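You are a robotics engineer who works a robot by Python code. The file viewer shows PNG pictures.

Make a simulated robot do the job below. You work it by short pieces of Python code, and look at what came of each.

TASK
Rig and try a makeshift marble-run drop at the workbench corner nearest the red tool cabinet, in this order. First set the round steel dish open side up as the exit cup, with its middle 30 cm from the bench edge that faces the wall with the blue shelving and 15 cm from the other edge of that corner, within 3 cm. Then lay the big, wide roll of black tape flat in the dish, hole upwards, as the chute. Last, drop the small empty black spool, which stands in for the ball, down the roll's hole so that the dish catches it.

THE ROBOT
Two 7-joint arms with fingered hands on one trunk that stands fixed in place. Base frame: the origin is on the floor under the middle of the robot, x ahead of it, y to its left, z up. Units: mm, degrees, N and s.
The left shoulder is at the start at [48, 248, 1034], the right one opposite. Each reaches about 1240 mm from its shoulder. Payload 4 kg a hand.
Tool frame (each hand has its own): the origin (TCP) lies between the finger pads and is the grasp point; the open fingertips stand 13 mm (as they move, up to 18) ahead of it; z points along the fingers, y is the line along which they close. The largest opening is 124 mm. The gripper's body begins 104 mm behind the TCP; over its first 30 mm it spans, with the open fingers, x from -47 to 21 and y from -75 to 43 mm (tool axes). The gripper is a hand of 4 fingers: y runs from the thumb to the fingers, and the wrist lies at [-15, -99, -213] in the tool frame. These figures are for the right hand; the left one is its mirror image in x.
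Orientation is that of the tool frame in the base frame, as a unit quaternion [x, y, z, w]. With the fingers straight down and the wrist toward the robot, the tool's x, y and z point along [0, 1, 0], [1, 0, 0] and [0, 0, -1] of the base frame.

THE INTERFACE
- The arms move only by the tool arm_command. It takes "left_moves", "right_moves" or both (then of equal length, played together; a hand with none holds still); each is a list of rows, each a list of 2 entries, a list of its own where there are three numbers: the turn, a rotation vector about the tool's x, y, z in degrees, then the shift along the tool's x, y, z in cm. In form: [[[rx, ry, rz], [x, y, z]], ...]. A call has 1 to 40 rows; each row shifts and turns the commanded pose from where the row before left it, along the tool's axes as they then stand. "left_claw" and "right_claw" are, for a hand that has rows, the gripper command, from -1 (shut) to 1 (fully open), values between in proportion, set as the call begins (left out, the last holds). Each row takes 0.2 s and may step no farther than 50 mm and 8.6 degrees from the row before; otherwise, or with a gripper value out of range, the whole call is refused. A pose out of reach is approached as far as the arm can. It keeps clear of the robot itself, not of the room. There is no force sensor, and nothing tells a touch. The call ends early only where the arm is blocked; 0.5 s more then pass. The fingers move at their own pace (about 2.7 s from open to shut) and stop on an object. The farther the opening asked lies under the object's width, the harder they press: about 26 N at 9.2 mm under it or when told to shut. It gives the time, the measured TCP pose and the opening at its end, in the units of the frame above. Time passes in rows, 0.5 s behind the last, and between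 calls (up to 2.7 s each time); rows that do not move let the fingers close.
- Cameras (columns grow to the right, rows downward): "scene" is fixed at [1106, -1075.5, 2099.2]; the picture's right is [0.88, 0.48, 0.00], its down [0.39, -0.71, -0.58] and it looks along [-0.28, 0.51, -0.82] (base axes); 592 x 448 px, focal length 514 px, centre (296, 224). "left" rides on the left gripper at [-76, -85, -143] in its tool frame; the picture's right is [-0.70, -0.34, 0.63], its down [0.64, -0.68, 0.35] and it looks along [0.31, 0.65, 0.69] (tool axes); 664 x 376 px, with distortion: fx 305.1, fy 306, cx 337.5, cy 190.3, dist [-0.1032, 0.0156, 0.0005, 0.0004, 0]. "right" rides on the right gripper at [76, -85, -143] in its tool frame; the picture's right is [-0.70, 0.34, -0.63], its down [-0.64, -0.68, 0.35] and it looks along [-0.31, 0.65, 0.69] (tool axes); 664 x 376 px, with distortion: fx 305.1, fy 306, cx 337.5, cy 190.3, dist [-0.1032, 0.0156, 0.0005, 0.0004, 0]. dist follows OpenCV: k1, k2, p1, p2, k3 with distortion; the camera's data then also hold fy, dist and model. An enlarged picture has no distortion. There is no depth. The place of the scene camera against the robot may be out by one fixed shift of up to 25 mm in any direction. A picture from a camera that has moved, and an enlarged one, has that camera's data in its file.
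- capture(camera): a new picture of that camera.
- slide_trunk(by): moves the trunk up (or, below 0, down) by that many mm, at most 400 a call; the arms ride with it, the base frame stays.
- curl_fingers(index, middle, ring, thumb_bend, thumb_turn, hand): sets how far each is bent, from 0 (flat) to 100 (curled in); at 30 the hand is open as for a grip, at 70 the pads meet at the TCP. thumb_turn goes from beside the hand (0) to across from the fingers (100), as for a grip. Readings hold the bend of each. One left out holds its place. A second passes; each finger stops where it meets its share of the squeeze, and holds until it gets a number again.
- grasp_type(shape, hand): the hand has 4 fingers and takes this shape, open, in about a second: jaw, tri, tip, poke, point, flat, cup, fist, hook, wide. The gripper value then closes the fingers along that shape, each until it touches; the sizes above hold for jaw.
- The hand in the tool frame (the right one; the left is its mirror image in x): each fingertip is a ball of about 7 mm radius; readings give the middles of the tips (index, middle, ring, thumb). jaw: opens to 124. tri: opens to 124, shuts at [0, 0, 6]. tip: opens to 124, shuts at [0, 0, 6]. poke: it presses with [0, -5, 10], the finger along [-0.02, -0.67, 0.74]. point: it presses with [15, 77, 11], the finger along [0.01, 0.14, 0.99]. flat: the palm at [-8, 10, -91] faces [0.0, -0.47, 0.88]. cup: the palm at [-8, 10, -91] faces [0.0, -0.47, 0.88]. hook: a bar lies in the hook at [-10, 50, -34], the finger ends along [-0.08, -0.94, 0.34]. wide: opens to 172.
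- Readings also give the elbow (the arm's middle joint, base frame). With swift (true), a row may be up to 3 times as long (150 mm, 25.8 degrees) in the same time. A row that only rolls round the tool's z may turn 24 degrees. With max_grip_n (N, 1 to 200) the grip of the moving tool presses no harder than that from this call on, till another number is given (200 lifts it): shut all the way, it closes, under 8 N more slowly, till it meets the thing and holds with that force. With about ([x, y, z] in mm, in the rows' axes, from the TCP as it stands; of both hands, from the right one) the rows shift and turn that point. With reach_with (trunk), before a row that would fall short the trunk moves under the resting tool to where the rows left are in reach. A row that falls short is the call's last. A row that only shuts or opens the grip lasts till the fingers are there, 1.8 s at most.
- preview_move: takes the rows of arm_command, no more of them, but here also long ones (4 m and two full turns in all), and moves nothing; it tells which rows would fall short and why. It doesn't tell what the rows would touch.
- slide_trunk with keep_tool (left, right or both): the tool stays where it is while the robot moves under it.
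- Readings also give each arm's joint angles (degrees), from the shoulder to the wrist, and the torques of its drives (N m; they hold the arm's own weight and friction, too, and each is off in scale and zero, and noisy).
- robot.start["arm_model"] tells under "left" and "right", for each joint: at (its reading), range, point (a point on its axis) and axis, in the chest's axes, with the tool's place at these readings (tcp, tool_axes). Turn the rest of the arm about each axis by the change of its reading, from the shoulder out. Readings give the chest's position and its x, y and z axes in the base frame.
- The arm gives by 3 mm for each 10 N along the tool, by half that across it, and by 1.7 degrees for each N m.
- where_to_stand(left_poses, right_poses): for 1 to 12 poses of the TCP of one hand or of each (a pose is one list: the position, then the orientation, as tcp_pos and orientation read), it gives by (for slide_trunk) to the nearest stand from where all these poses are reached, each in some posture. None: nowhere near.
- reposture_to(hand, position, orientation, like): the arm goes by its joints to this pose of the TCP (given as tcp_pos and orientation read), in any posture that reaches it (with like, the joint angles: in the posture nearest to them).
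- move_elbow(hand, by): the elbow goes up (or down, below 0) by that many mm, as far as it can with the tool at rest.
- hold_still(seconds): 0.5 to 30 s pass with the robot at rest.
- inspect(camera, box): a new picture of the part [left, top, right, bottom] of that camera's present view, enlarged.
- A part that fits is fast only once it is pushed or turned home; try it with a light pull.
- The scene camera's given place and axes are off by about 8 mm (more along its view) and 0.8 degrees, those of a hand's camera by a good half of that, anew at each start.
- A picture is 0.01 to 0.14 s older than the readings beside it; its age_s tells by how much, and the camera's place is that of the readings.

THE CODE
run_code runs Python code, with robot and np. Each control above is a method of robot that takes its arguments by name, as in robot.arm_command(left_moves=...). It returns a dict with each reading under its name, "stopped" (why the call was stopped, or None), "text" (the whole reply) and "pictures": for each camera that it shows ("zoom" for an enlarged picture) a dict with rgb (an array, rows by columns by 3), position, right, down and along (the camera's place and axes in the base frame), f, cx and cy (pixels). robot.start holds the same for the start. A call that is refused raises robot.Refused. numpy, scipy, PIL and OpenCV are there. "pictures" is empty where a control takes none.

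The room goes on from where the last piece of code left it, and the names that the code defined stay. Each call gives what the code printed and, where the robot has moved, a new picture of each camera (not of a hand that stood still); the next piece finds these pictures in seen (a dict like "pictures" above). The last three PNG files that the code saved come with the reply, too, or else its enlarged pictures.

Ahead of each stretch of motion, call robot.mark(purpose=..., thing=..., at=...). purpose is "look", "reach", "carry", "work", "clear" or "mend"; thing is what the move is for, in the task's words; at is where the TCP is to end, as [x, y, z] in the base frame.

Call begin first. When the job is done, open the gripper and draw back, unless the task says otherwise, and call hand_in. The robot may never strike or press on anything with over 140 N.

Request:
begin()

```text
The code runs in /workdir/runs/start0.
t: 0.0
left_tcp_pos: [846.1, -103.0, 1207.7]
left_orientation: [0.707, 0.707, 0.0, -0.001]
left_grip_width: 123.5
left_shape: jaw
left_bend: [30.0, 30.0, 30.0, 30.0, 98.0]
left_fingertips: [[-8.2, 69.2, 5.3], [8.9, 68.7, 5.5], [26.4, 70.0, -1.1], [0.3, -69.1, 1.2]]
left_joint angles: [108.2, 2.9, -50.9, 69.9, 47.0, -108.9, 48.9]
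left_joint torques: [72.46, 0.63, 10.11, 0.85, -0.37, 0.36, 0.04]
left_elbow: [561.2, 250.4, 1125.2]
right_tcp_pos: [502.8, -504.8, 1227.9]
right_orientation: [0.707, 0.707, 0.0, -0.001]
right_grip_width: 123.8
right_shape: jaw
right_bend: [30.0, 30.0, 30.0, 30.0, 98.0]
right_fingertips: [[8.4, 68.9, 4.4], [-9.2, 69.7, 5.0], [-26.0, 69.9, -0.4], [0.6, -69.1, 1.0]]
right_joint angles: [97.3, 72.0, -27.6, 114.7, 88.5, -115.9, 35.7]
right_joint torques: [22.1, 1.92, 8.94, -2.59, -0.19, 0.52, -0.07]
right_elbow: [225.3, -735.9, 1056.3]
trunk travel left (down, up): [-200.0, 278.0]
chest position: [14.3, -4.1, 1038.8]
chest axes: [[0.9819, 0.001, -0.1891], [-0.0002, 1.0, 0.0042], [0.1891, -0.0041, 0.9819]]
at 0 s; pictures: scene, right, left
```

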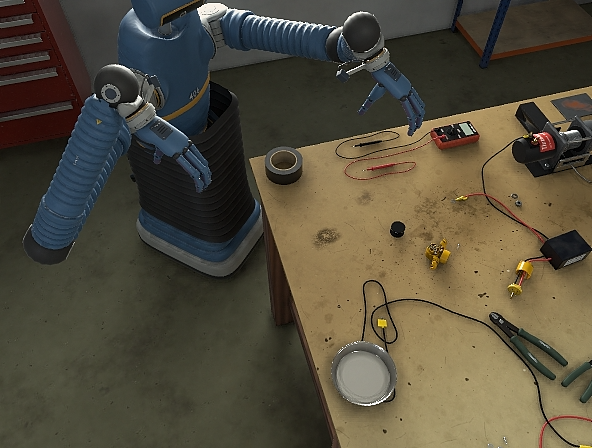

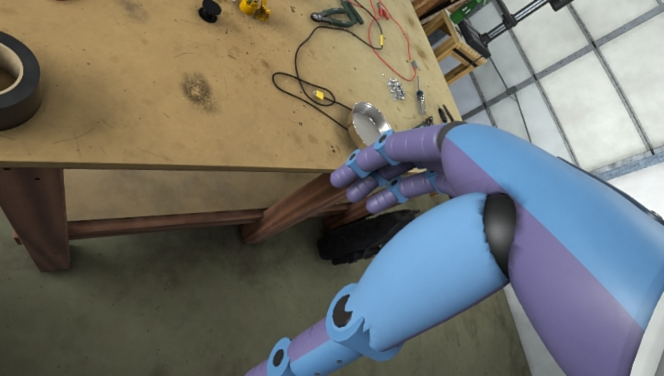

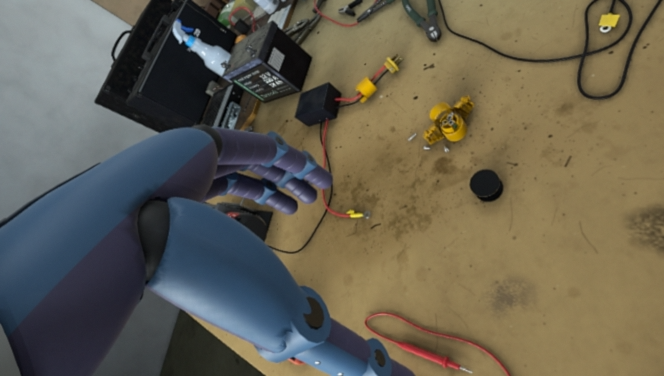

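```python
import json
print(robot.start.keys())
for k,v in robot.start['pictures'].items():
    print(k,{a:(b if a!='rgb' else b.shape) for a,b in v.items()})
print(json.dumps(robot.start['arm_model'],default=str))
from PIL import Image
def save(p,name): Image.fromarray(p['rgb']).save(name)
z1=robot.inspect(camera='scene',box=[240,130,340,205])['pictures']['zoom']
z2=robot.inspect(camera='scene',box=[310,325,420,410])['pictures']['zoom']
z3=robot.inspect(camera='scene',box=[370,205,470,280])['pictures']['zoom']
for z in (z1,z2,z3): print({a:(b if a!='rgb' else b.shape) for a,b in z.items()})
```

```text
dict_keys(['stopped', 'text', 't', 'left_tcp_pos', 'left_orientation', 'left_grip_width', 'left_shape', 'left_bend', 'left_fingertips', 'left_joint angles', 'left_joint torques', 'left_elbow', 'right_tcp_pos', 'right_orientation', 'right_grip_width', 'right_shape', 'right_bend', 'right_fingertips', 'right_joint angles', 'right_joint torques', 'right_elbow', 'trunk travel left (down, up)', 'chest position', 'chest axes', 'pictures', 'arm_model'])
scene {'position': array([ 1106. , -1075.5,  2099.2]), 'right': array([0.876 , 0.4824, 0.    ]), 'down': array([ 0.3937, -0.7149, -0.5779]), 'along': array([-0.2787,  0.5062, -0.8161]), 'f': 514.5, 'cx': 296.0, 'cy': 224.0, 'age_s': 0.024, 'rgb': (448, 592, 3)}
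right {'position': array([ 419.8, -428.9, 1370.5]), 'right': array([ 0.3367, -0.697 ,  0.6331]), 'down': array([-0.6822, -0.644 , -0.3462]), 'along': array([ 0.649 , -0.3153, -0.6923]), 'f': 305.1, 'cx': 337.5, 'cy': 190.3, 'fy': 306.0, 'dist': array([-0.1032,  0.0156,  0.0005,  0.0004,  0.    ]), 'model': 'radial', 'age_s': 0.048, 'rgb': (376, 664, 3)}
left {'position': array([ 760.6, -178.8, 1351.7]), 'right': array([-0.3366, -0.6966, -0.6335]), 'down': array([-0.6834,  0.6436, -0.3447]), 'along': array([ 0.6479,  0.3169, -0.6927]), 'f': 305.1, 'cx': 337.5, 'cy': 190.3, 'fy': 306.0, 'dist': array([-0.1032,  0.0156,  0.0005,  0.0004,  0.    ]), 'model': 'radial', 'age_s': 0.051, 'rgb': (376, 664, 3)}
{"left": {"at": [108.16, 2.94, -50.89, 69.87, 46.97, -108.92, 48.85], "range": [[-66.0, 170.0], [-23.0, 147.0], [-147.0, 147.0], [2.0, 144.0], [-164.0, 164.0], [-115.0, 115.0], [-172.0, 172.0]], "point": [[34.2, 167.1, 0.5], [34.2, 252.4, 0.2], [182.0, 260.5, 49.5], [520.9, 251.1, 187.0], [582.1, 154.0, 295.4], [638.6, -76.9, 519.1], [679.6, -77.2, 482.4]], "axis": [[-0.0008, -1.0, 0.0041], [-0.3168, 0.0041, 0.9485], [-0.9473, -0.0519, -0.3162], [0.276, -0.6331, -0.7232], [-0.1734, 0.7073, -0.6854], [-0.5026, -0.662, -0.556], [-0.7449, 0.0053, 0.6671]], "slides": [false, false, false, false, false, false, false], "tcp": [777.1, -93.3, 329.2], "tool_axes": [[0.0004, 1.0, -0.0075], [0.9811, 0.0011, 0.1934], [0.1934, -0.0074, -0.9811]]}, "right": {"at": [97.27, 71.98, -27.59, 114.67, 88.5, -115.91, 35.65], "range": [[-66.0, 170.0], [-23.0, 147.0], [-147.0, 147.0], [2.0, 144.0], [-164.0, 164.0], [-115.0, 115.0], [-172.0, 172.0]], "point": [[33.9, -158.4, 1.9], [33.8, -243.7, 2.2], [81.5, -392.1, 9.2], [204.6, -732.9, 59.7], [244.6, -680.8, 203.2], [297.8, -507.7, 474.8], [338.8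, -508.0, 438.1]], "axis": [[-0.0008, -1.0, 0.0041], [0.1319, -0.0042, -0.9913], [0.3058, -0.951, 0.0447], [-0.8968, -0.272, 0.3491], [0.163, 0.5304, 0.8319], [0.3878, -0.8098, 0.4403], [0.7448, -0.0061, -0.6673]], "slides": [false, false, false, false, false, false, false], "tcp": [436.3, -494.3, 284.6], "tool_axes": [[0.0014, 1.0, -0.0076], [0.9812, 0.0001, 0.1932], [0.1932, -0.0078, -0.9811]]}}
{'position': array([ 1106. , -1075.5,  2099.2]), 'right': array([0.876 , 0.4824, 0.    ]), 'down': array([ 0.3937, -0.7149, -0.5779]), 'along': array([-0.2787,  0.5062, -0.8161]), 'f': 3046.1, 'cx': 331.5, 'cy': 558.5, 'age_s': 0.024, 'rgb': (448, 592, 3)}
{'position': array([ 1106. , -1075.5,  2099.2]), 'right': array([0.876 , 0.4824, 0.    ]), 'down': array([ 0.3937, -0.7149, -0.5779]), 'along': array([-0.2787,  0.5062, -0.8161]), 'f': 2711.9, 'cx': -67.7, 'cy': -532.3, 'age_s': 0.024, 'rgb': (448, 592, 3)}
{'position': array([ 1106. , -1075.5,  2099.2]), 'right': array([0.876 , 0.4824, 0.    ]), 'down': array([ 0.3937, -0.7149, -0.5779]), 'along': array([-0.2787,  0.5062, -0.8161]), 'f': 3046.1, 'cx': -438.1, 'cy': 114.5, 'age_s': 0.024, 'rgb': (448, 592, 3)}
at 0 s; pictures: 002_zoom.png, 003_zoom.png, 004_zoom.png
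```

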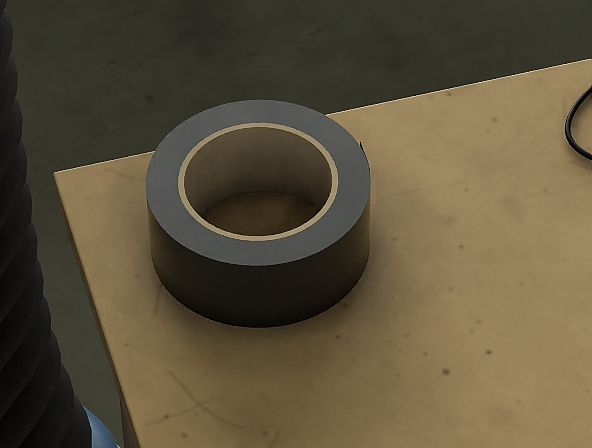

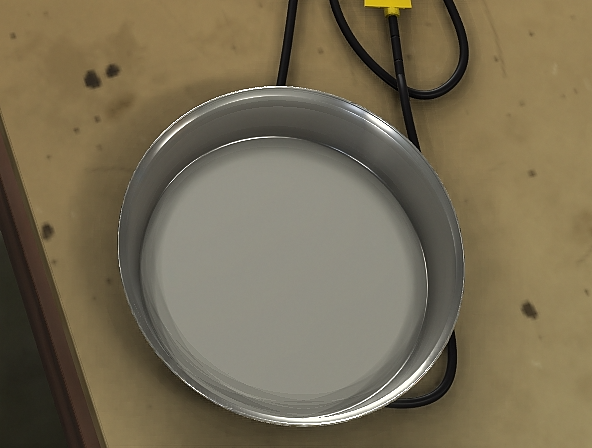

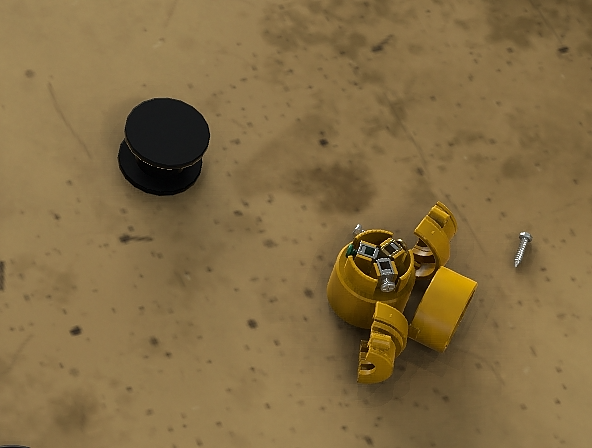

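```python
zr1=robot.inspect(camera='right',box=[0,0,260,190])['pictures']['zoom']
zr2=robot.inspect(camera='right',box=[260,50,440,180])['pictures']['zoom']
zl1=robot.inspect(camera='left',box=[400,85,560,215])['pictures']['zoom']
for z in (zr1,zr2,zl1): print({a:(b if a!='rgb' else b.shape) for a,b in z.items()})
```

```text
{'position': array([ 419.8, -428.9, 1370.5]), 'right': array([ 0.3367, -0.697 ,  0.6331]), 'down': array([-0.6822, -0.644 , -0.3462]), 'along': array([ 0.649 , -0.3153, -0.6923]), 'f': 511.2, 'cx': 673.0, 'cy': 377.1, 'age_s': 0.048, 'rgb': (377, 664, 3)}
{'position': array([ 419.8, -428.9, 1370.5]), 'right': array([ 0.3367, -0.697 ,  0.6331]), 'down': array([-0.6822, -0.644 , -0.3462]), 'along': array([ 0.649 , -0.3153, -0.6923]), 'f': 853.2, 'cx': 295.2, 'cy': 405.2, 'age_s': 0.048, 'rgb': (377, 664, 3)}
{'position': array([ 760.6, -178.8, 1351.7]), 'right': array([-0.3366, -0.6966, -0.6335]), 'down': array([-0.6834,  0.6436, -0.3447]), 'along': array([ 0.6479,  0.3169, -0.6927]), 'f': 828.2, 'cx': -77.3, 'cy': 306.0, 'age_s': 0.051, 'rgb': (377, 664, 3)}
at 0 s; pictures: 005_zoom.png, 006_zoom.png, 007_zoom.png
```

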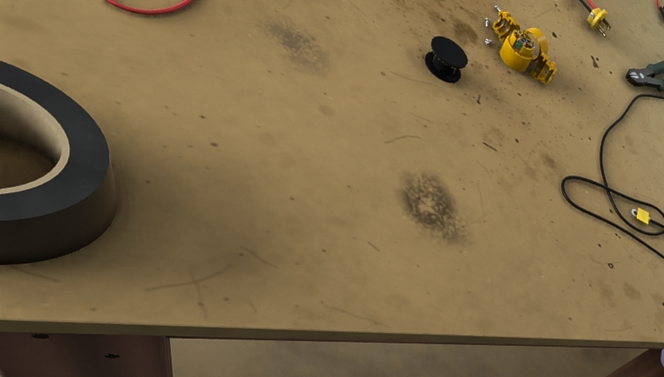

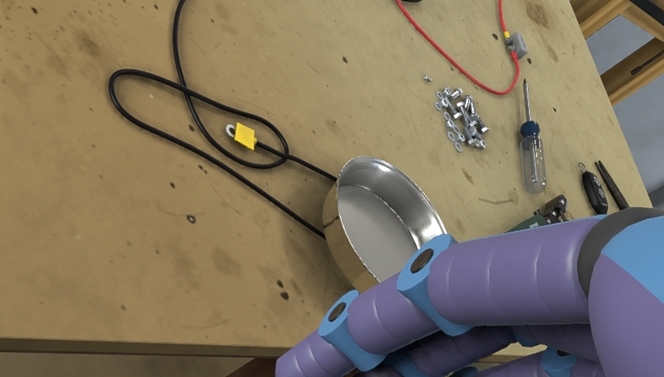

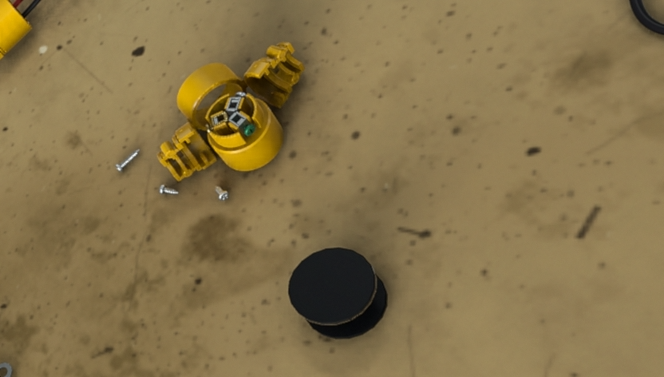

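```python
import cv2
from scipy.spatial.transform import Rotation as R
from scipy.optimize import least_squares
def ray(p,u,v):
    if 'dist' in p and p['dist'] is not None:
        K=np.array([[p['f'],0,p['cx']],[0,p.get('fy',p['f']),p['cy']],[0,0,1]])
        x,y=cv2.undistortPointsIter(np.array([[[u,v]]],float),K,np.array(p['dist']),None,None,(3,100,1e-9))[0,0]
    else:
        x=(u-p['cx'])/p['f']; y=(v-p['cy'])/p['f']
    d=np.array(p['along'])+x*np.array(p['right'])+y*np.array(p['down'])
    return np.array(p['position'],float),d/np.linalg.norm(d)
def onz(p,u,v,z):
    o,d=ray(p,u,v); return o+d*(z-o[2])/d[2]
def proj(p,X):
    X=np.atleast_2d(X)-np.array(p['position'])
    x=X@np.array(p['right']);y=X@np.array(p['down']);z=X@np.array(p['along'])
    x=x/z;y=y/z
    if 'dist' in p and p['dist'] is not None:
        k1,k2,p1,p2,k3=p['dist'];r2=x*x+y*y;s=1+k1*r2+k2*r2**2+k3*r2**3
        x,y=x*s+2*p1*x*y+p2*(r2+2*x*x),y*s+p1*(r2+2*y*y)+2*p2*x*y
    return np.c_[p['cx']+p['f']*x,p['cy']+p.get('fy',p['f'])*y]
def tri(obs):
    A=np.zeros((3,3));b=np.zeros(3);rs=[]
    for p,u,v in obs:
        o,d=ray(p,u,v);M=np.eye(3)-np.outer(d,d);A+=M;b+=M@o;rs.append((o,M))
    X=np.linalg.solve(A,b)
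    return X.round(1),[round(float(np.linalg.norm(M@(X-o))),1) for o,M in rs]
S=robot.start['pictures']
print('spool top',tri([(z3,167.5,133),(zr1,449,52),(zl1,333,286)]))
print('spool top LR',tri([(zr1,449,52),(zl1,333,286)]))
print('spool top SL',tri([(z3,167.5,133),(zl1,333,286)]))
print('spool top SR',tri([(z3,167.5,133),(zr1,449,52)]))
print('mark',tri([(z3,135,239),(zr1,478,97),(zl1,414,233)]))
print('mark2',tri([(z3,75,331),(zl1,533,151)]))
print('screw',tri([(z3,523,250),(zl1,128,160)]))
print('yellow',tri([(S['scene'],382,323),(zr2,245,136),(S['left'],609,20)]))
print('yellow LR',tri([(zr2,245,136),(S['left'],609,20)]))
print('dot',tri([(z2,92,79),(zr2,284,295)]))
for n in ('scene','left','right'):
    im=Image.fromarray(S[n]['rgb']);im.resize((im.width*2,im.height*2),Image.LANCZOS).save(n+'2.png')
```

```text
spool top (array([ 965.7, -202.3,  926.5]), [16.1, 9.1, 7.9])
spool top LR (array([ 968.7, -196. ,  931.9]), [1.6, 1.6])
spool top SL (array([ 966.6, -204.4,  917.8]), [11.4, 11.4])
spool top SR (array([ 960.7, -207. ,  928.9]), [12.2, 12.2])
mark (array([ 973.4, -248.9,  903.1]), [16.7, 10.1, 7.6])
mark2 (array([ 969.8, -315.4,  896.9]), [10.8, 10.8])
screw (array([1135.5, -171. ,  903.8]), [14.1, 14.1])
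yellow (array([1042.2, -488.9,  912.5]), [13.7, 7.6, 9.2])
yellow LR (array([1047.8, -484.1,  913.9]), [4.5, 4.5])
dot (array([ 935.2, -594.8,  902.8]), [9.2, 9.2])
at 0 s; pictures: scene2.png, left2.png, right2.png
```

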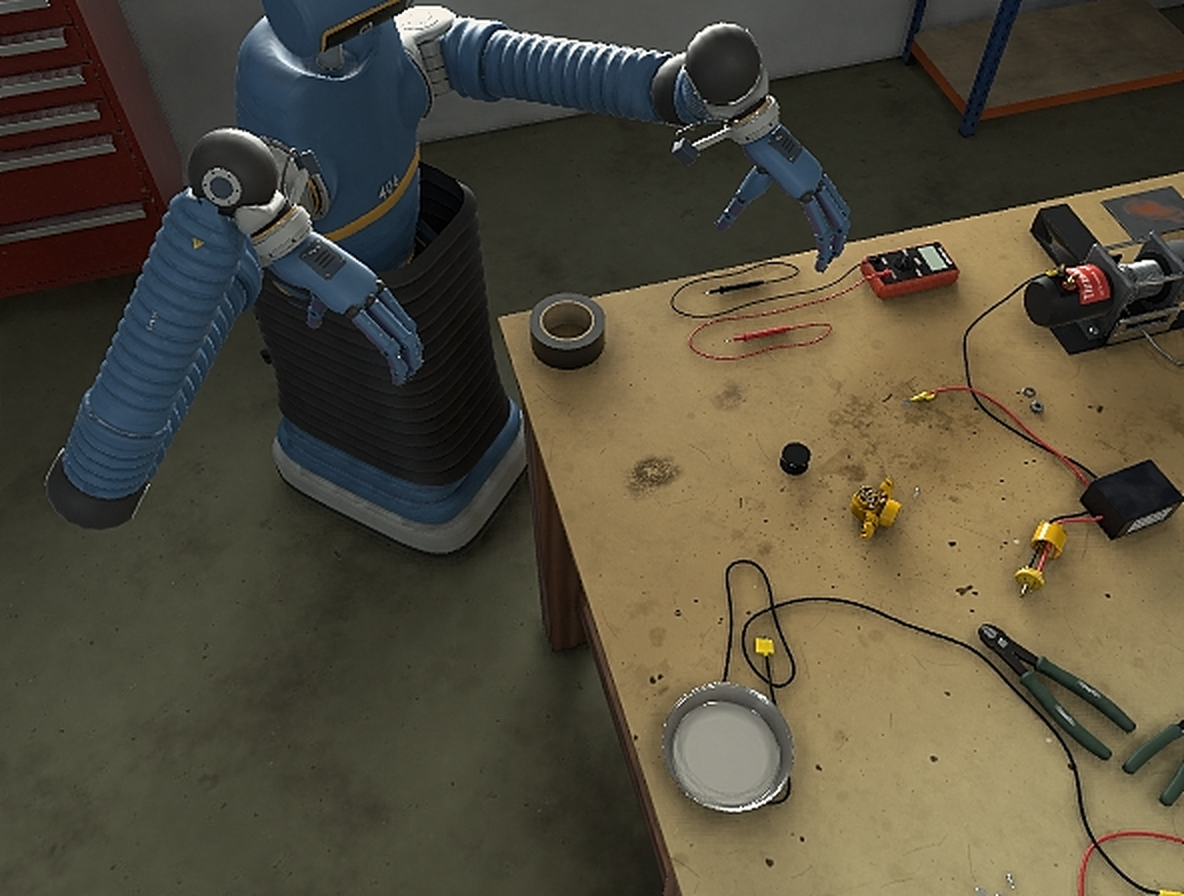

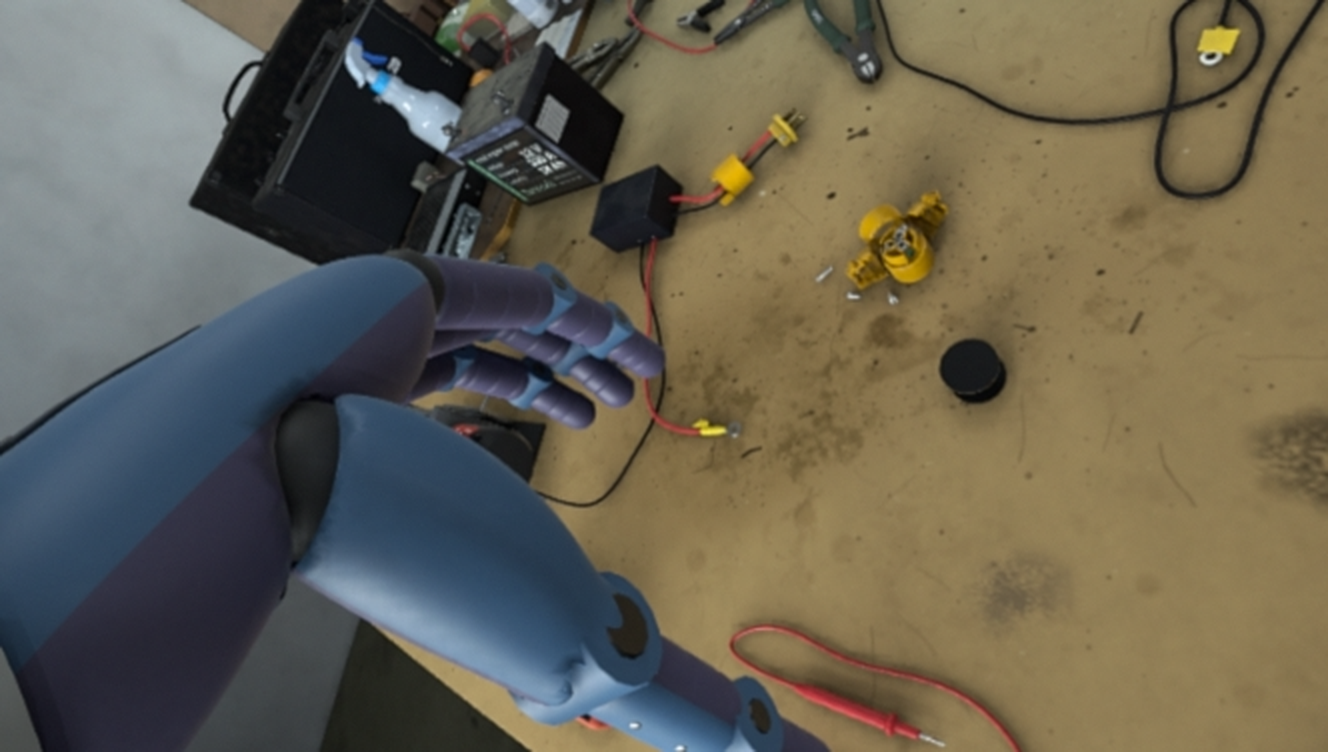

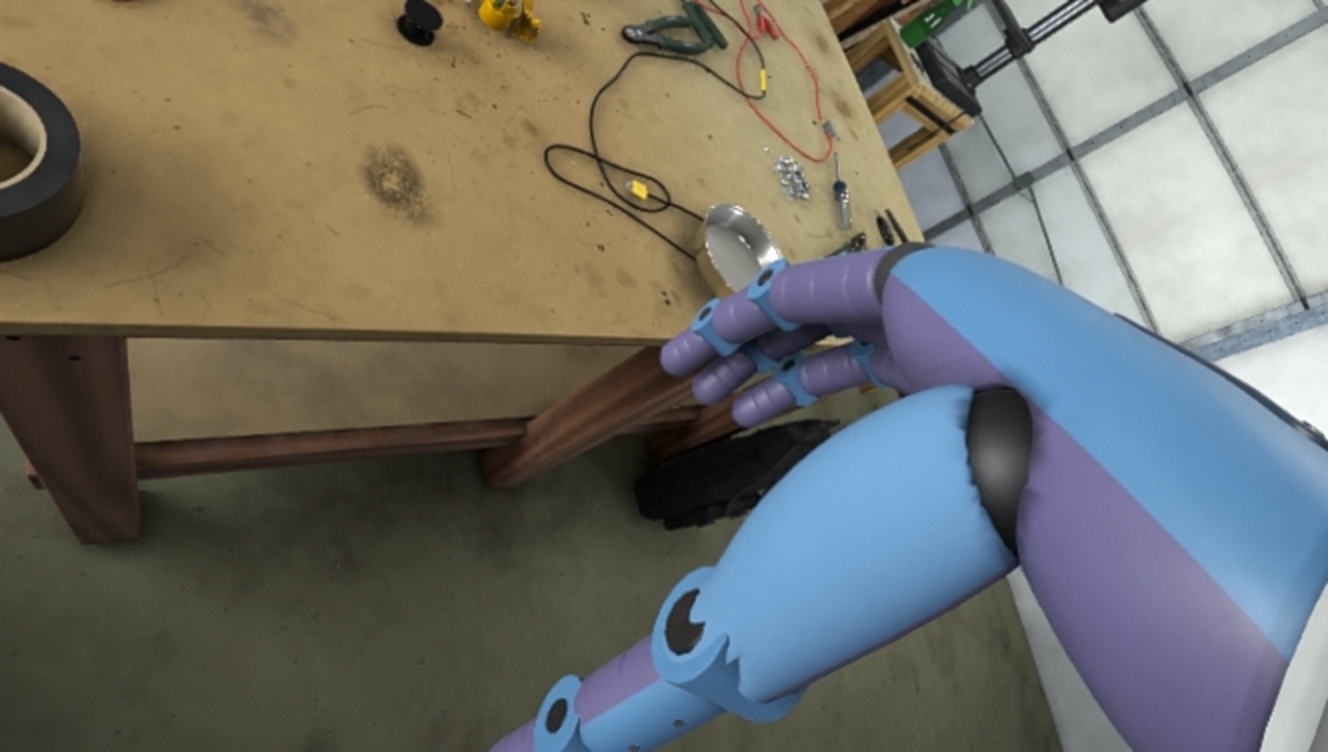

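```python
def rect(p,z,x0,x1,y0,y1,s=1.0):
    # picture: columns = -y, rows = -x
    xs=np.arange(x1,x0,-s); ys=np.arange(y1,y0,-s)
    XX,YY=np.meshgrid(xs,ys,indexing='ij')
    P=np.c_[XX.ravel(),YY.ravel(),np.full(XX.size,z)]
    uv=proj(p,P).astype(np.float32)
    zz=(P-p['position'])@p['along']
    r=np.hypot((P-p['position'])@p['right'],(P-p['position'])@p['down'])/zz
    uv[(zz<=0)|(r>1.7)]=-10
    uv=uv.reshape(XX.shape+(2,))
    img=cv2.remap(p['rgb'],uv[...,0],uv[...,1],cv2.INTER_CUBIC)
    m=(uv[...,0]>=1)&(uv[...,1]>=1)&(uv[...,0]<p['rgb'].shape[1]-2)&(uv[...,1]<p['rgb'].shape[0]-2)
    return img,m
def mosaic(ps,z,box,s=1.0):
    out=None
    for p in ps:
        img,m=rect(p,z,*box,s)
        if out is None: out=np.zeros_like(img)
        out[m]=img[m]
    return out
SZ=[]
for l in (230,340,450):
    for t in (110,195,280,360):
        SZ.append(robot.inspect(camera='scene',box=[l,t,l+116,t+88])['pictures']['zoom'])
RZ=[robot.inspect(camera='right',box=b)['pictures']['zoom'] for b in ([0,0,150,90],[0,85,150,175],[120,0,280,90],[120,85,280,175],[250,0,400,90],[250,85,400,175])]
LZ=[robot.inspect(camera='left',box=b)['pictures']['zoom'] for b in ([330,0,500,100],[490,0,660,100],[330,90,500,190],[490,90,660,190],[330,180,500,280],[490,180,660,280],[330,275,500,375],[490,275,660,375])]
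box=(450,1350,-850,250)
ms=mosaic([S['scene']]+SZ,900,box);mr=mosaic([S['right']]+RZ,900,box);ml=mosaic([S['left']]+LZ,900,box)
for n,m in (('ms',ms),('mr',mr),('ml',ml)): Image.fromarray(m).save(n+'.png')
```

```text
at 0 s; pictures: ms.png, mr.png, ml.png
```

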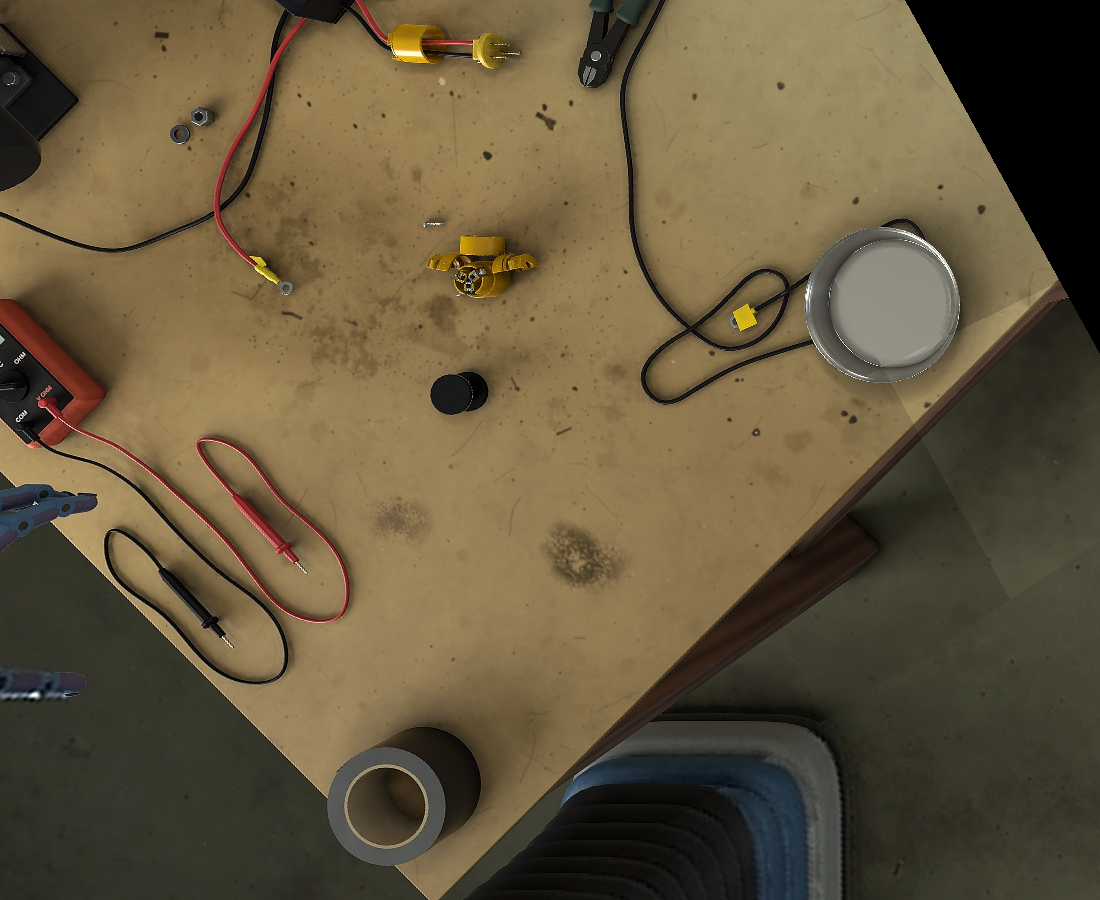

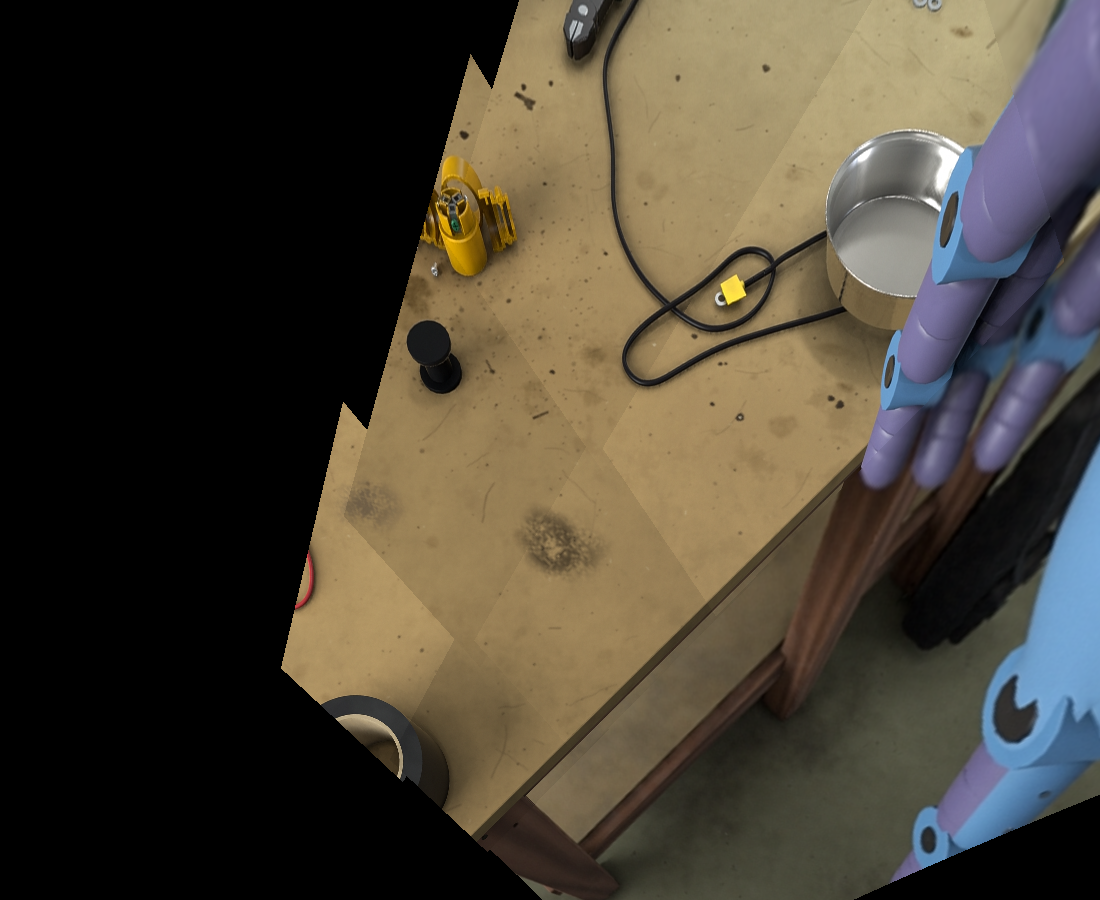

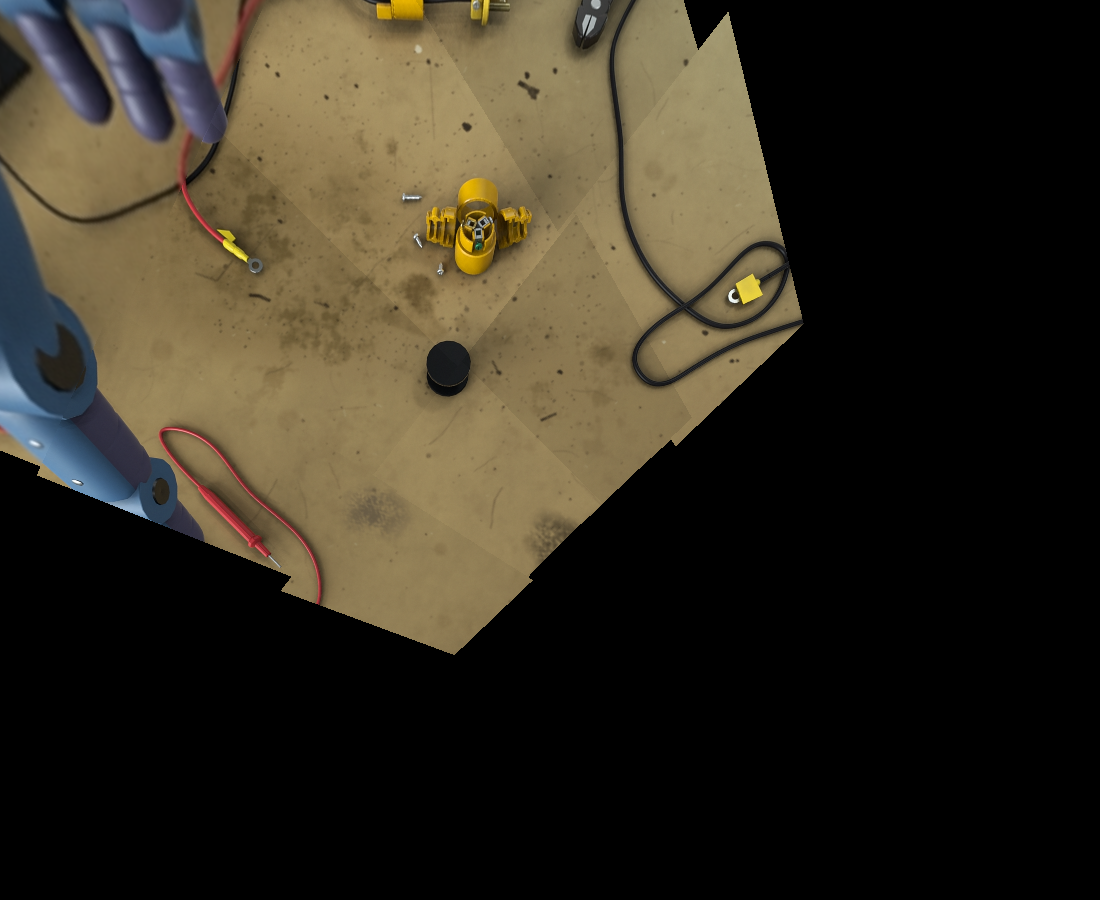

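```python
def hp(img):
    g=cv2.cvtColor(img,cv2.COLOR_RGB2GRAY).astype(np.float32)+5
    g=np.log(g)
    return cv2.GaussianBlur(g,(0,0),1.0)-cv2.GaussianBlur(g,(0,0),6)
def woodmask(img):
    h=cv2.cvtColor(cv2.GaussianBlur(img,(0,0),1.2),cv2.COLOR_RGB2HSV)
    return (h[...,0]>12)&(h[...,0]<32)&(h[...,1]>40)&(h[...,1]<150)&(h[...,2]>55)
def match(A,B,guess,w=22,sr=22,step=22,th=0.6):
    a,b=hp(A),hp(B);ma=woodmask(A);mb=woodmask(B);out=[]
    for r in range(w,A.shape[0]-w,step):
        for c in range(w,A.shape[1]-w,step):
            if ma[r-w:r+w+1,c-w:c+w+1].mean()<0.985: continue
            r2,c2=r+guess[1],c+guess[0]
            if r2-w-sr<0 or c2-w-sr<0 or r2+w+sr+1>B.shape[0] or c2+w+sr+1>B.shape[1]: continue
            res=cv2.matchTemplate(b[r2-w-sr:r2+w+sr+1,c2-w-sr:c2+w+sr+1],a[r-w:r+w+1,c-w:c+w+1],cv2.TM_CCOEFF_NORMED)
            _,mx,_,(j,i)=cv2.minMaxLoc(res)
            if mx<th or i in(0,2*sr) or j in (0,2*sr): continue
            di=0.5*(res[i-1,j]-res[i+1,j])/(res[i-1,j]-2*mx+res[i+1,j]);dj=0.5*(res[i,j-1]-res[i,j+1])/(res[i,j-1]-2*mx+res[i,j+1])
            rr,cc=r2-sr+i,c2-sr+j
            if mb[rr-w:rr+w+1,cc-w:cc+w+1].mean()<0.97: continue
            out.append((c,r,cc+dj,rr+di,mx))
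    return np.array(out)
msr=match(ms,mr,(-20,-18));msl=match(ms,ml,(-20,-20))
print(len(msr),len(msl))
def toW(c,r,z=900,box=box,s=1.0): return np.c_[box[1]-np.asarray(r)*s,box[3]-np.asarray(c)*s,np.full(np.size(c),z)]
def quatR(q): return R.from_quat(q).as_matrix()
st=robot.start
for h in ('left','right'):
    T=np.array(st[h+'_fingertips'])@quatR(st[h+'_orientation']).T+np.array(st[h+'_tcp_pos'])
    print(h,T.round(1),proj(S['scene'],T).round(1),proj(S[h],T).round(1))
f1=robot.inspect(camera='scene',box=[345,75,445,150])['pictures']['zoom']
f2=robot.inspect(camera='scene',box=[135,130,235,205])['pictures']['zoom']
from PIL import ImageDraw
def overlay(p,pts,name,col=(255,0,0),sc=2,lines=None):
    im=Image.fromarray(p['rgb']).resize((p['rgb'].shape[1]*sc,p['rgb'].shape[0]*sc),Image.BICUBIC);d=ImageDraw.Draw(im)
    if pts is not None:
        for u,v in (proj(p,pts)+0.5)*sc-0.5: d.ellipse([u-1.5,v-1.5,u+1.5,v+1.5],fill=col)
    im.save(name)
Tl=np.array(st['left_fingertips'])@quatR(st['left_orientation']).T+np.array(st['left_tcp_pos'])
Tr=np.array(st['right_fingertips'])@quatR(st['right_orientation']).T+np.array(st['right_tcp_pos'])
overlay(f1,Tl,'f1.png');overlay(f2,Tr,'f2.png')
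```

```text
346 324
left [[ 915.3 -111.2 1202.3]
 [ 914.8  -94.1 1202.1]
 [ 916.1  -76.6 1208.7]
 [ 777.  -102.7 1206.6]] [[416.5 124.5]
 [418.8 120.3]
 [422.3 114.2]
 [367.  102.8]] [[331.4 175.8]
 [316.1 191.2]
 [294.3 201.9]
 [409.5 380. ]]
right [[ 571.7 -496.4 1223.4]
 [ 572.5 -514.  1222.8]
 [ 572.7 -530.8 1228.2]
 [ 433.7 -504.2 1227. ]] [[212.1 171.4]
 [208.  177. ]
 [203.4 180.5]
 [160.3 150.8]] [[344.5 177.6]
 [360.5 192.7]
 [380.4 204.4]
 [263.5 385.8]]
at 0 s; pictures: f1.png, f2.png
```

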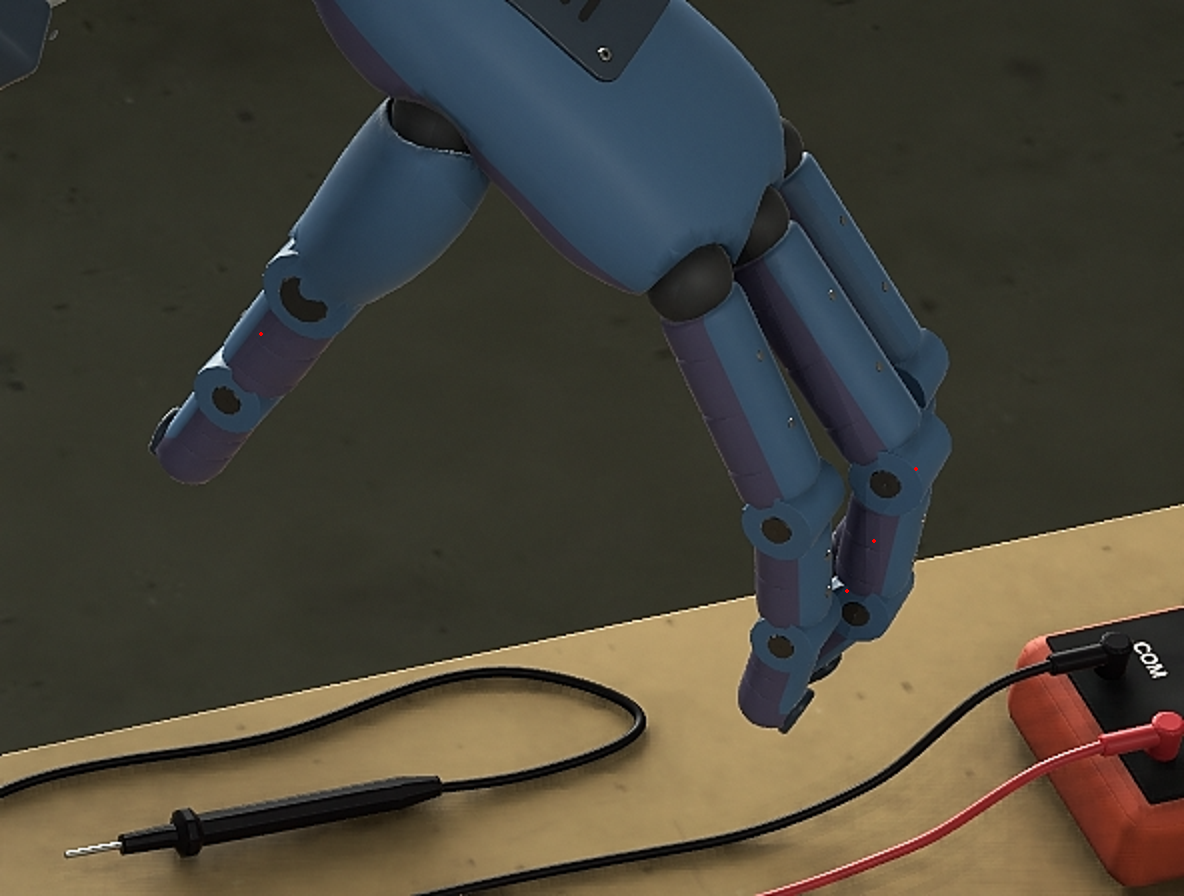

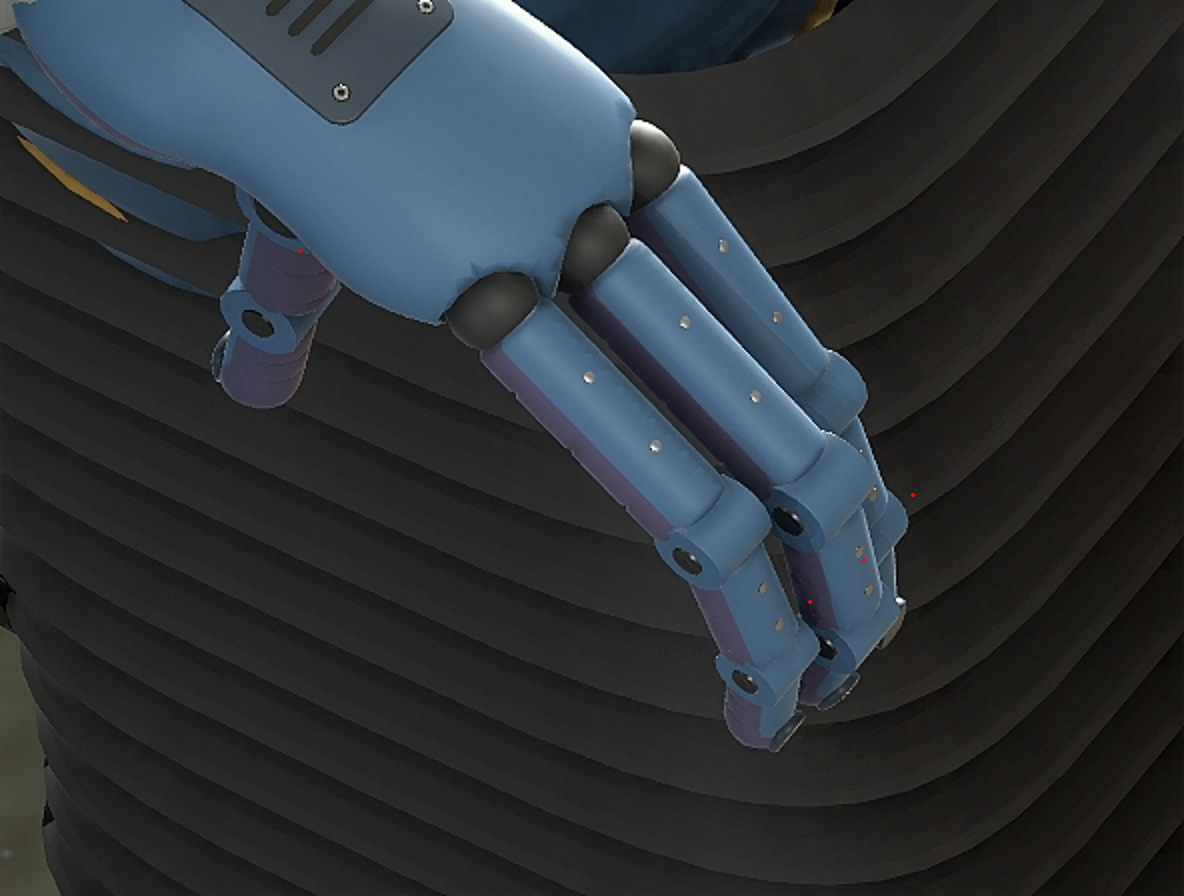

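```python
g1=robot.inspect(camera='left',box=[250,140,370,225])['pictures']['zoom']
g2=robot.inspect(camera='right',box=[310,140,430,225])['pictures']['zoom']
overlay(g1,Tl[:3],'g1.png');overlay(g2,Tr[:3],'g2.png')
print(g1['f'],g2['f'])
```

```text
1340.4 1340.4
at 0 s; pictures: g1.png, g2.png
```

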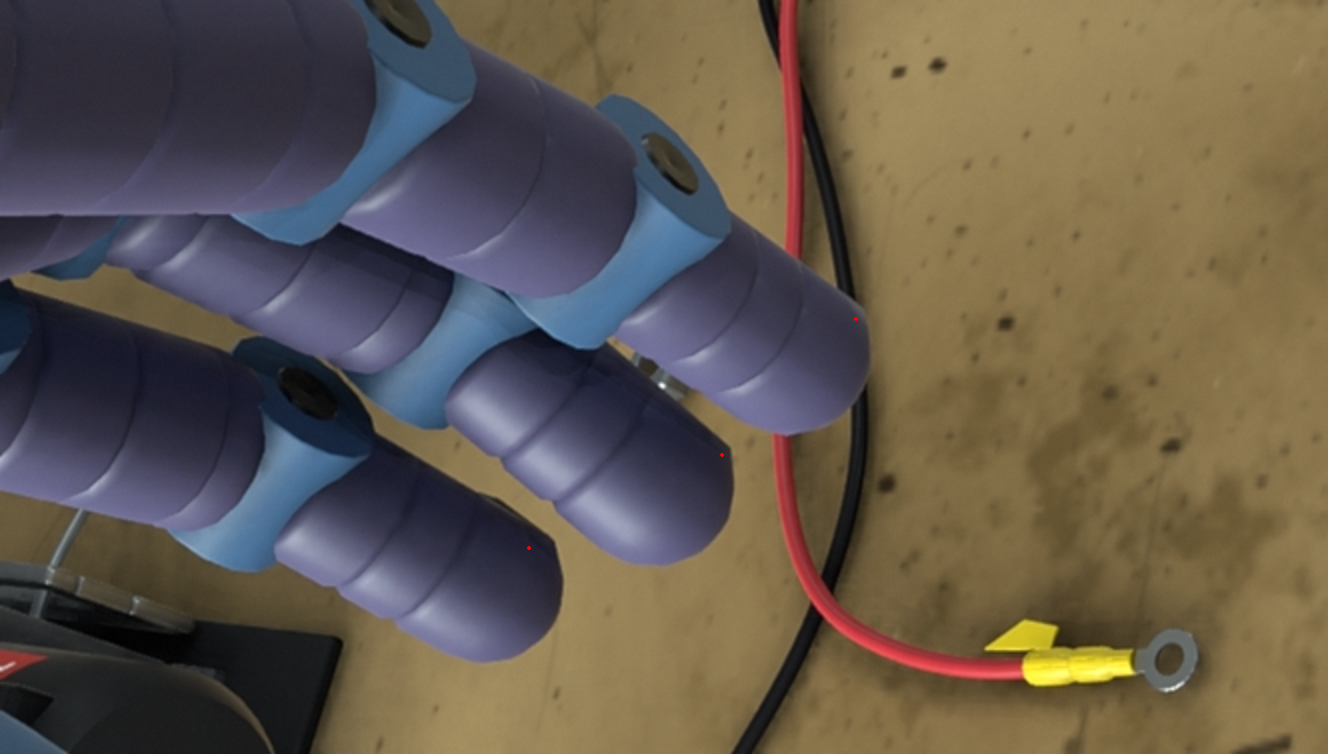

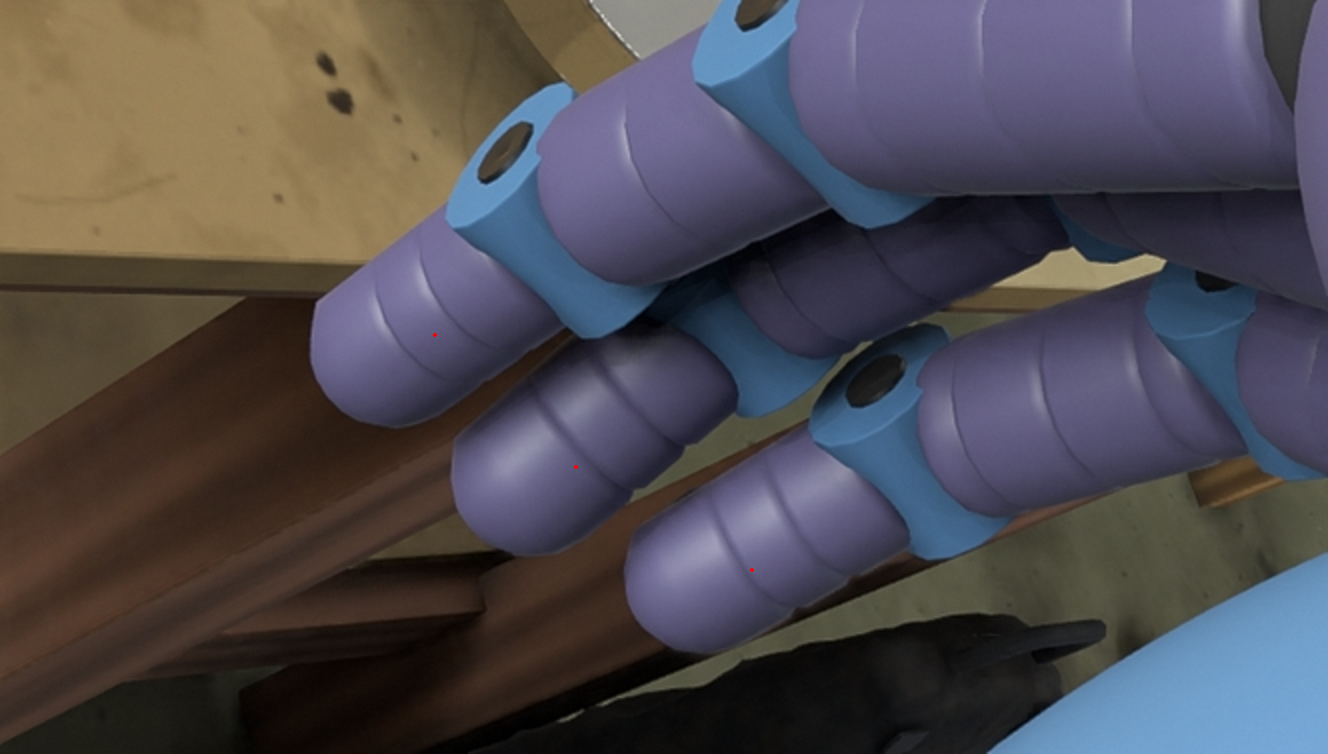

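```python
def corr(p,c):
    # c: rotvec(deg) and shift(mm) in camera axes
    A=np.array([p['right'],p['down'],p['along']],float).T
    U,_,Vt=np.linalg.svd(A);A=U@Vt
    A2=A@R.from_rotvec(np.radians(c[:3])).as_matrix()
    q=dict(p);q['right'],q['down'],q['along']=A2.T;q['position']=np.array(p['position'])+A@np.array(c[3:6]);return q
def pin(p): return {k:v for k,v in p.items() if k not in('dist','fy','rgb')}
def onz_many(p,uv,z):
    x=(uv[:,0]-p['cx'])/p['f'];y=(uv[:,1]-p['cy'])/p['f']
    d=np.array(p['along'])[None]+x[:,None]*np.array(p['right'])[None]+y[:,None]*np.array(p['down'])[None]
    return p['position']+d*((z-p['position'][2])/d[:,2])[:,None]
PS,PL,PR=pin(S['scene']),pin(S['left']),pin(S['right'])
pairs=[] # (camA,picA,uvA,camB,picB,uvB)
pairs.append(('scene',PS,proj(PS,toW(msr[:,0],msr[:,1])),'right',PR,proj(PR,toW(msr[:,2],msr[:,3]))))
pairs.append(('scene',PS,proj(PS,toW(msl[:,0],msl[:,1])),'left',PL,proj(PL,toW(msl[:,2],msl[:,3]))))
h2=lambda a:(np.array(a,float)+0.5)/2-0.5
known=[('scene',pin(f1),Tl[[0,3]],h2([(772,697),(190,452)]),1.2),
       ('scene',pin(f2),Tr[[2,3]],h2([(758,716),(263,368)]),1.2),
       ('left',pin(g1),Tl[:3],h2([(785,350),(650,480),(480,577)]),1.0),
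       ('right',pin(g2),Tr[:3],h2([(395,342),(537,470),(710,568)]),1.0)]
idx={'scene':0,'left':6,'right':12}
def resid(x,verbose=False):
    C={k:x[i:i+6] for k,i in idx.items()};z=x[18];r=[]
    for a,pa,ua,b,pb,ub in pairs:
        d=(onz_many(corr(pa,C[a]),ua,z)-onz_many(corr(pb,C[b]),ub,z))[:,:2]
        if verbose: print(a,b,len(d),'med',np.median(np.abs(d),0).round(2))
        d=d/0.5; d=d/(1+(np.linalg.norm(d,axis=1,keepdims=True)/2)**2)**0.45
        r.append(d.ravel()*min(1,(60/len(d))**0.5))
    for a,p,X,uv,s in known:
        q=corr(p,C[a]);dist=(X-q['position'])@q['along']
        d=(proj(q,X)-uv)*dist[:,None]/q['f']
        if verbose: print(a,d.round(1).tolist())
        r.append(d.ravel()/s)
    r.append(C['scene']/np.array([.6,.6,.6,14,14,18]))
    for h in('left','right'): r.append(C[h]/np.array([.4,.4,.4,3.5,3.5,5]))
    return np.concatenate(r)
x0=np.zeros(19);x0[18]=900
sol=least_squares(resid,x0,x_scale='jac');X=sol.x
print(X.round(2));resid(X,True)
print('sd',np.sqrt(np.diag(np.linalg.inv(sol.jac.T@sol.jac))).round(2))
CC={k:X[i:i+6] for k,i in idx.items()};ZT=X[18]
```

```text
[ 6.000e-01 -2.600e-01  9.000e-02  1.767e+01 -7.440e+00 -1.436e+01
  2.600e-01  1.000e-01  3.500e-01  4.790e+00 -1.470e+00 -2.100e-01
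  4.200e-01  5.900e-01 -1.000e-02  7.900e-01  1.430e+00 -7.000e-01
  9.202e+02]
scene right 346 med [0.16 0.23]
scene left 324 med [0.3  0.31]
scene [[0.0, 1.0], [1.1, -0.8]]
scene [[0.2, -0.3], [-0.4, -0.1]]
left [[0.8, -0.0], [1.0, 0.5], [-0.8, 0.2]]
right [[0.3, -0.4], [0.2, 0.0], [0.3, 0.4]]
sd [0.07 0.08 0.08 2.17 1.74 2.18 0.08 0.08 0.07 0.64 0.55 0.72 0.08 0.04
 0.07 0.62 0.57 0.96 0.94]
at 0 s; pictures: none, as the robot has not moved
```

```python
np.set_printoptions(suppress=True,precision=2,linewidth=150)
cs=lambda p:corr(p,CC['scene']);cl=lambda p:corr(p,CC['left']);cr=lambda p:corr(p,CC['right'])
ZT=920.2
# bench edges
E1=[onz(cs(z1),54,172,ZT),onz(cs(z1),590,59,ZT),onz(cs(f1),*h2((0,756)),ZT),onz(cs(f1),*h2((1183,506)),ZT)]
E2=[onz(cs(z1),54,172,ZT),onz(cs(z1),143,447,ZT),onz(cs(z2),0,122,ZT),onz(cs(z2),107,447,ZT),onz(cr(zr1),0,319,ZT),onz(cr(zr1),660,342,ZT),onz(cr(g2),*h2((0,252)),ZT)]
print(np.array(E1));print(np.array(E2))
box=(430,1330,-850,250)
m=mosaic([cs(S['scene'])]+[cs(p) for p in SZ],ZT,box);Image.fromarray(m).save('ms.png')
# large zooms
zd=robot.inspect(camera='scene',box=[320,335,410,411])['pictures']['zoom']
zd2=robot.inspect(camera='right',box=[325,85,415,150])['pictures']['zoom']
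overlay(zd,None,'zd.png');overlay(zd2,None,'zd2.png')
```

```text
[[ 446.34 -162.71  920.2 ]
 [ 660.05   50.29  920.2 ]
 [ 672.86   63.31  920.2 ]
 [ 924.53  314.48  920.2 ]]
[[ 446.34 -162.71  920.2 ]
 [ 583.93 -299.53  920.2 ]
 [ 907.69 -626.74  920.2 ]
 [1017.43 -734.44  920.2 ]
 [ 509.55 -227.26  920.2 ]
 [ 882.82 -600.81  920.2 ]
 [ 817.14 -535.15  920.2 ]]
at 0 s; pictures: ms.png, zd.png, zd2.png
```

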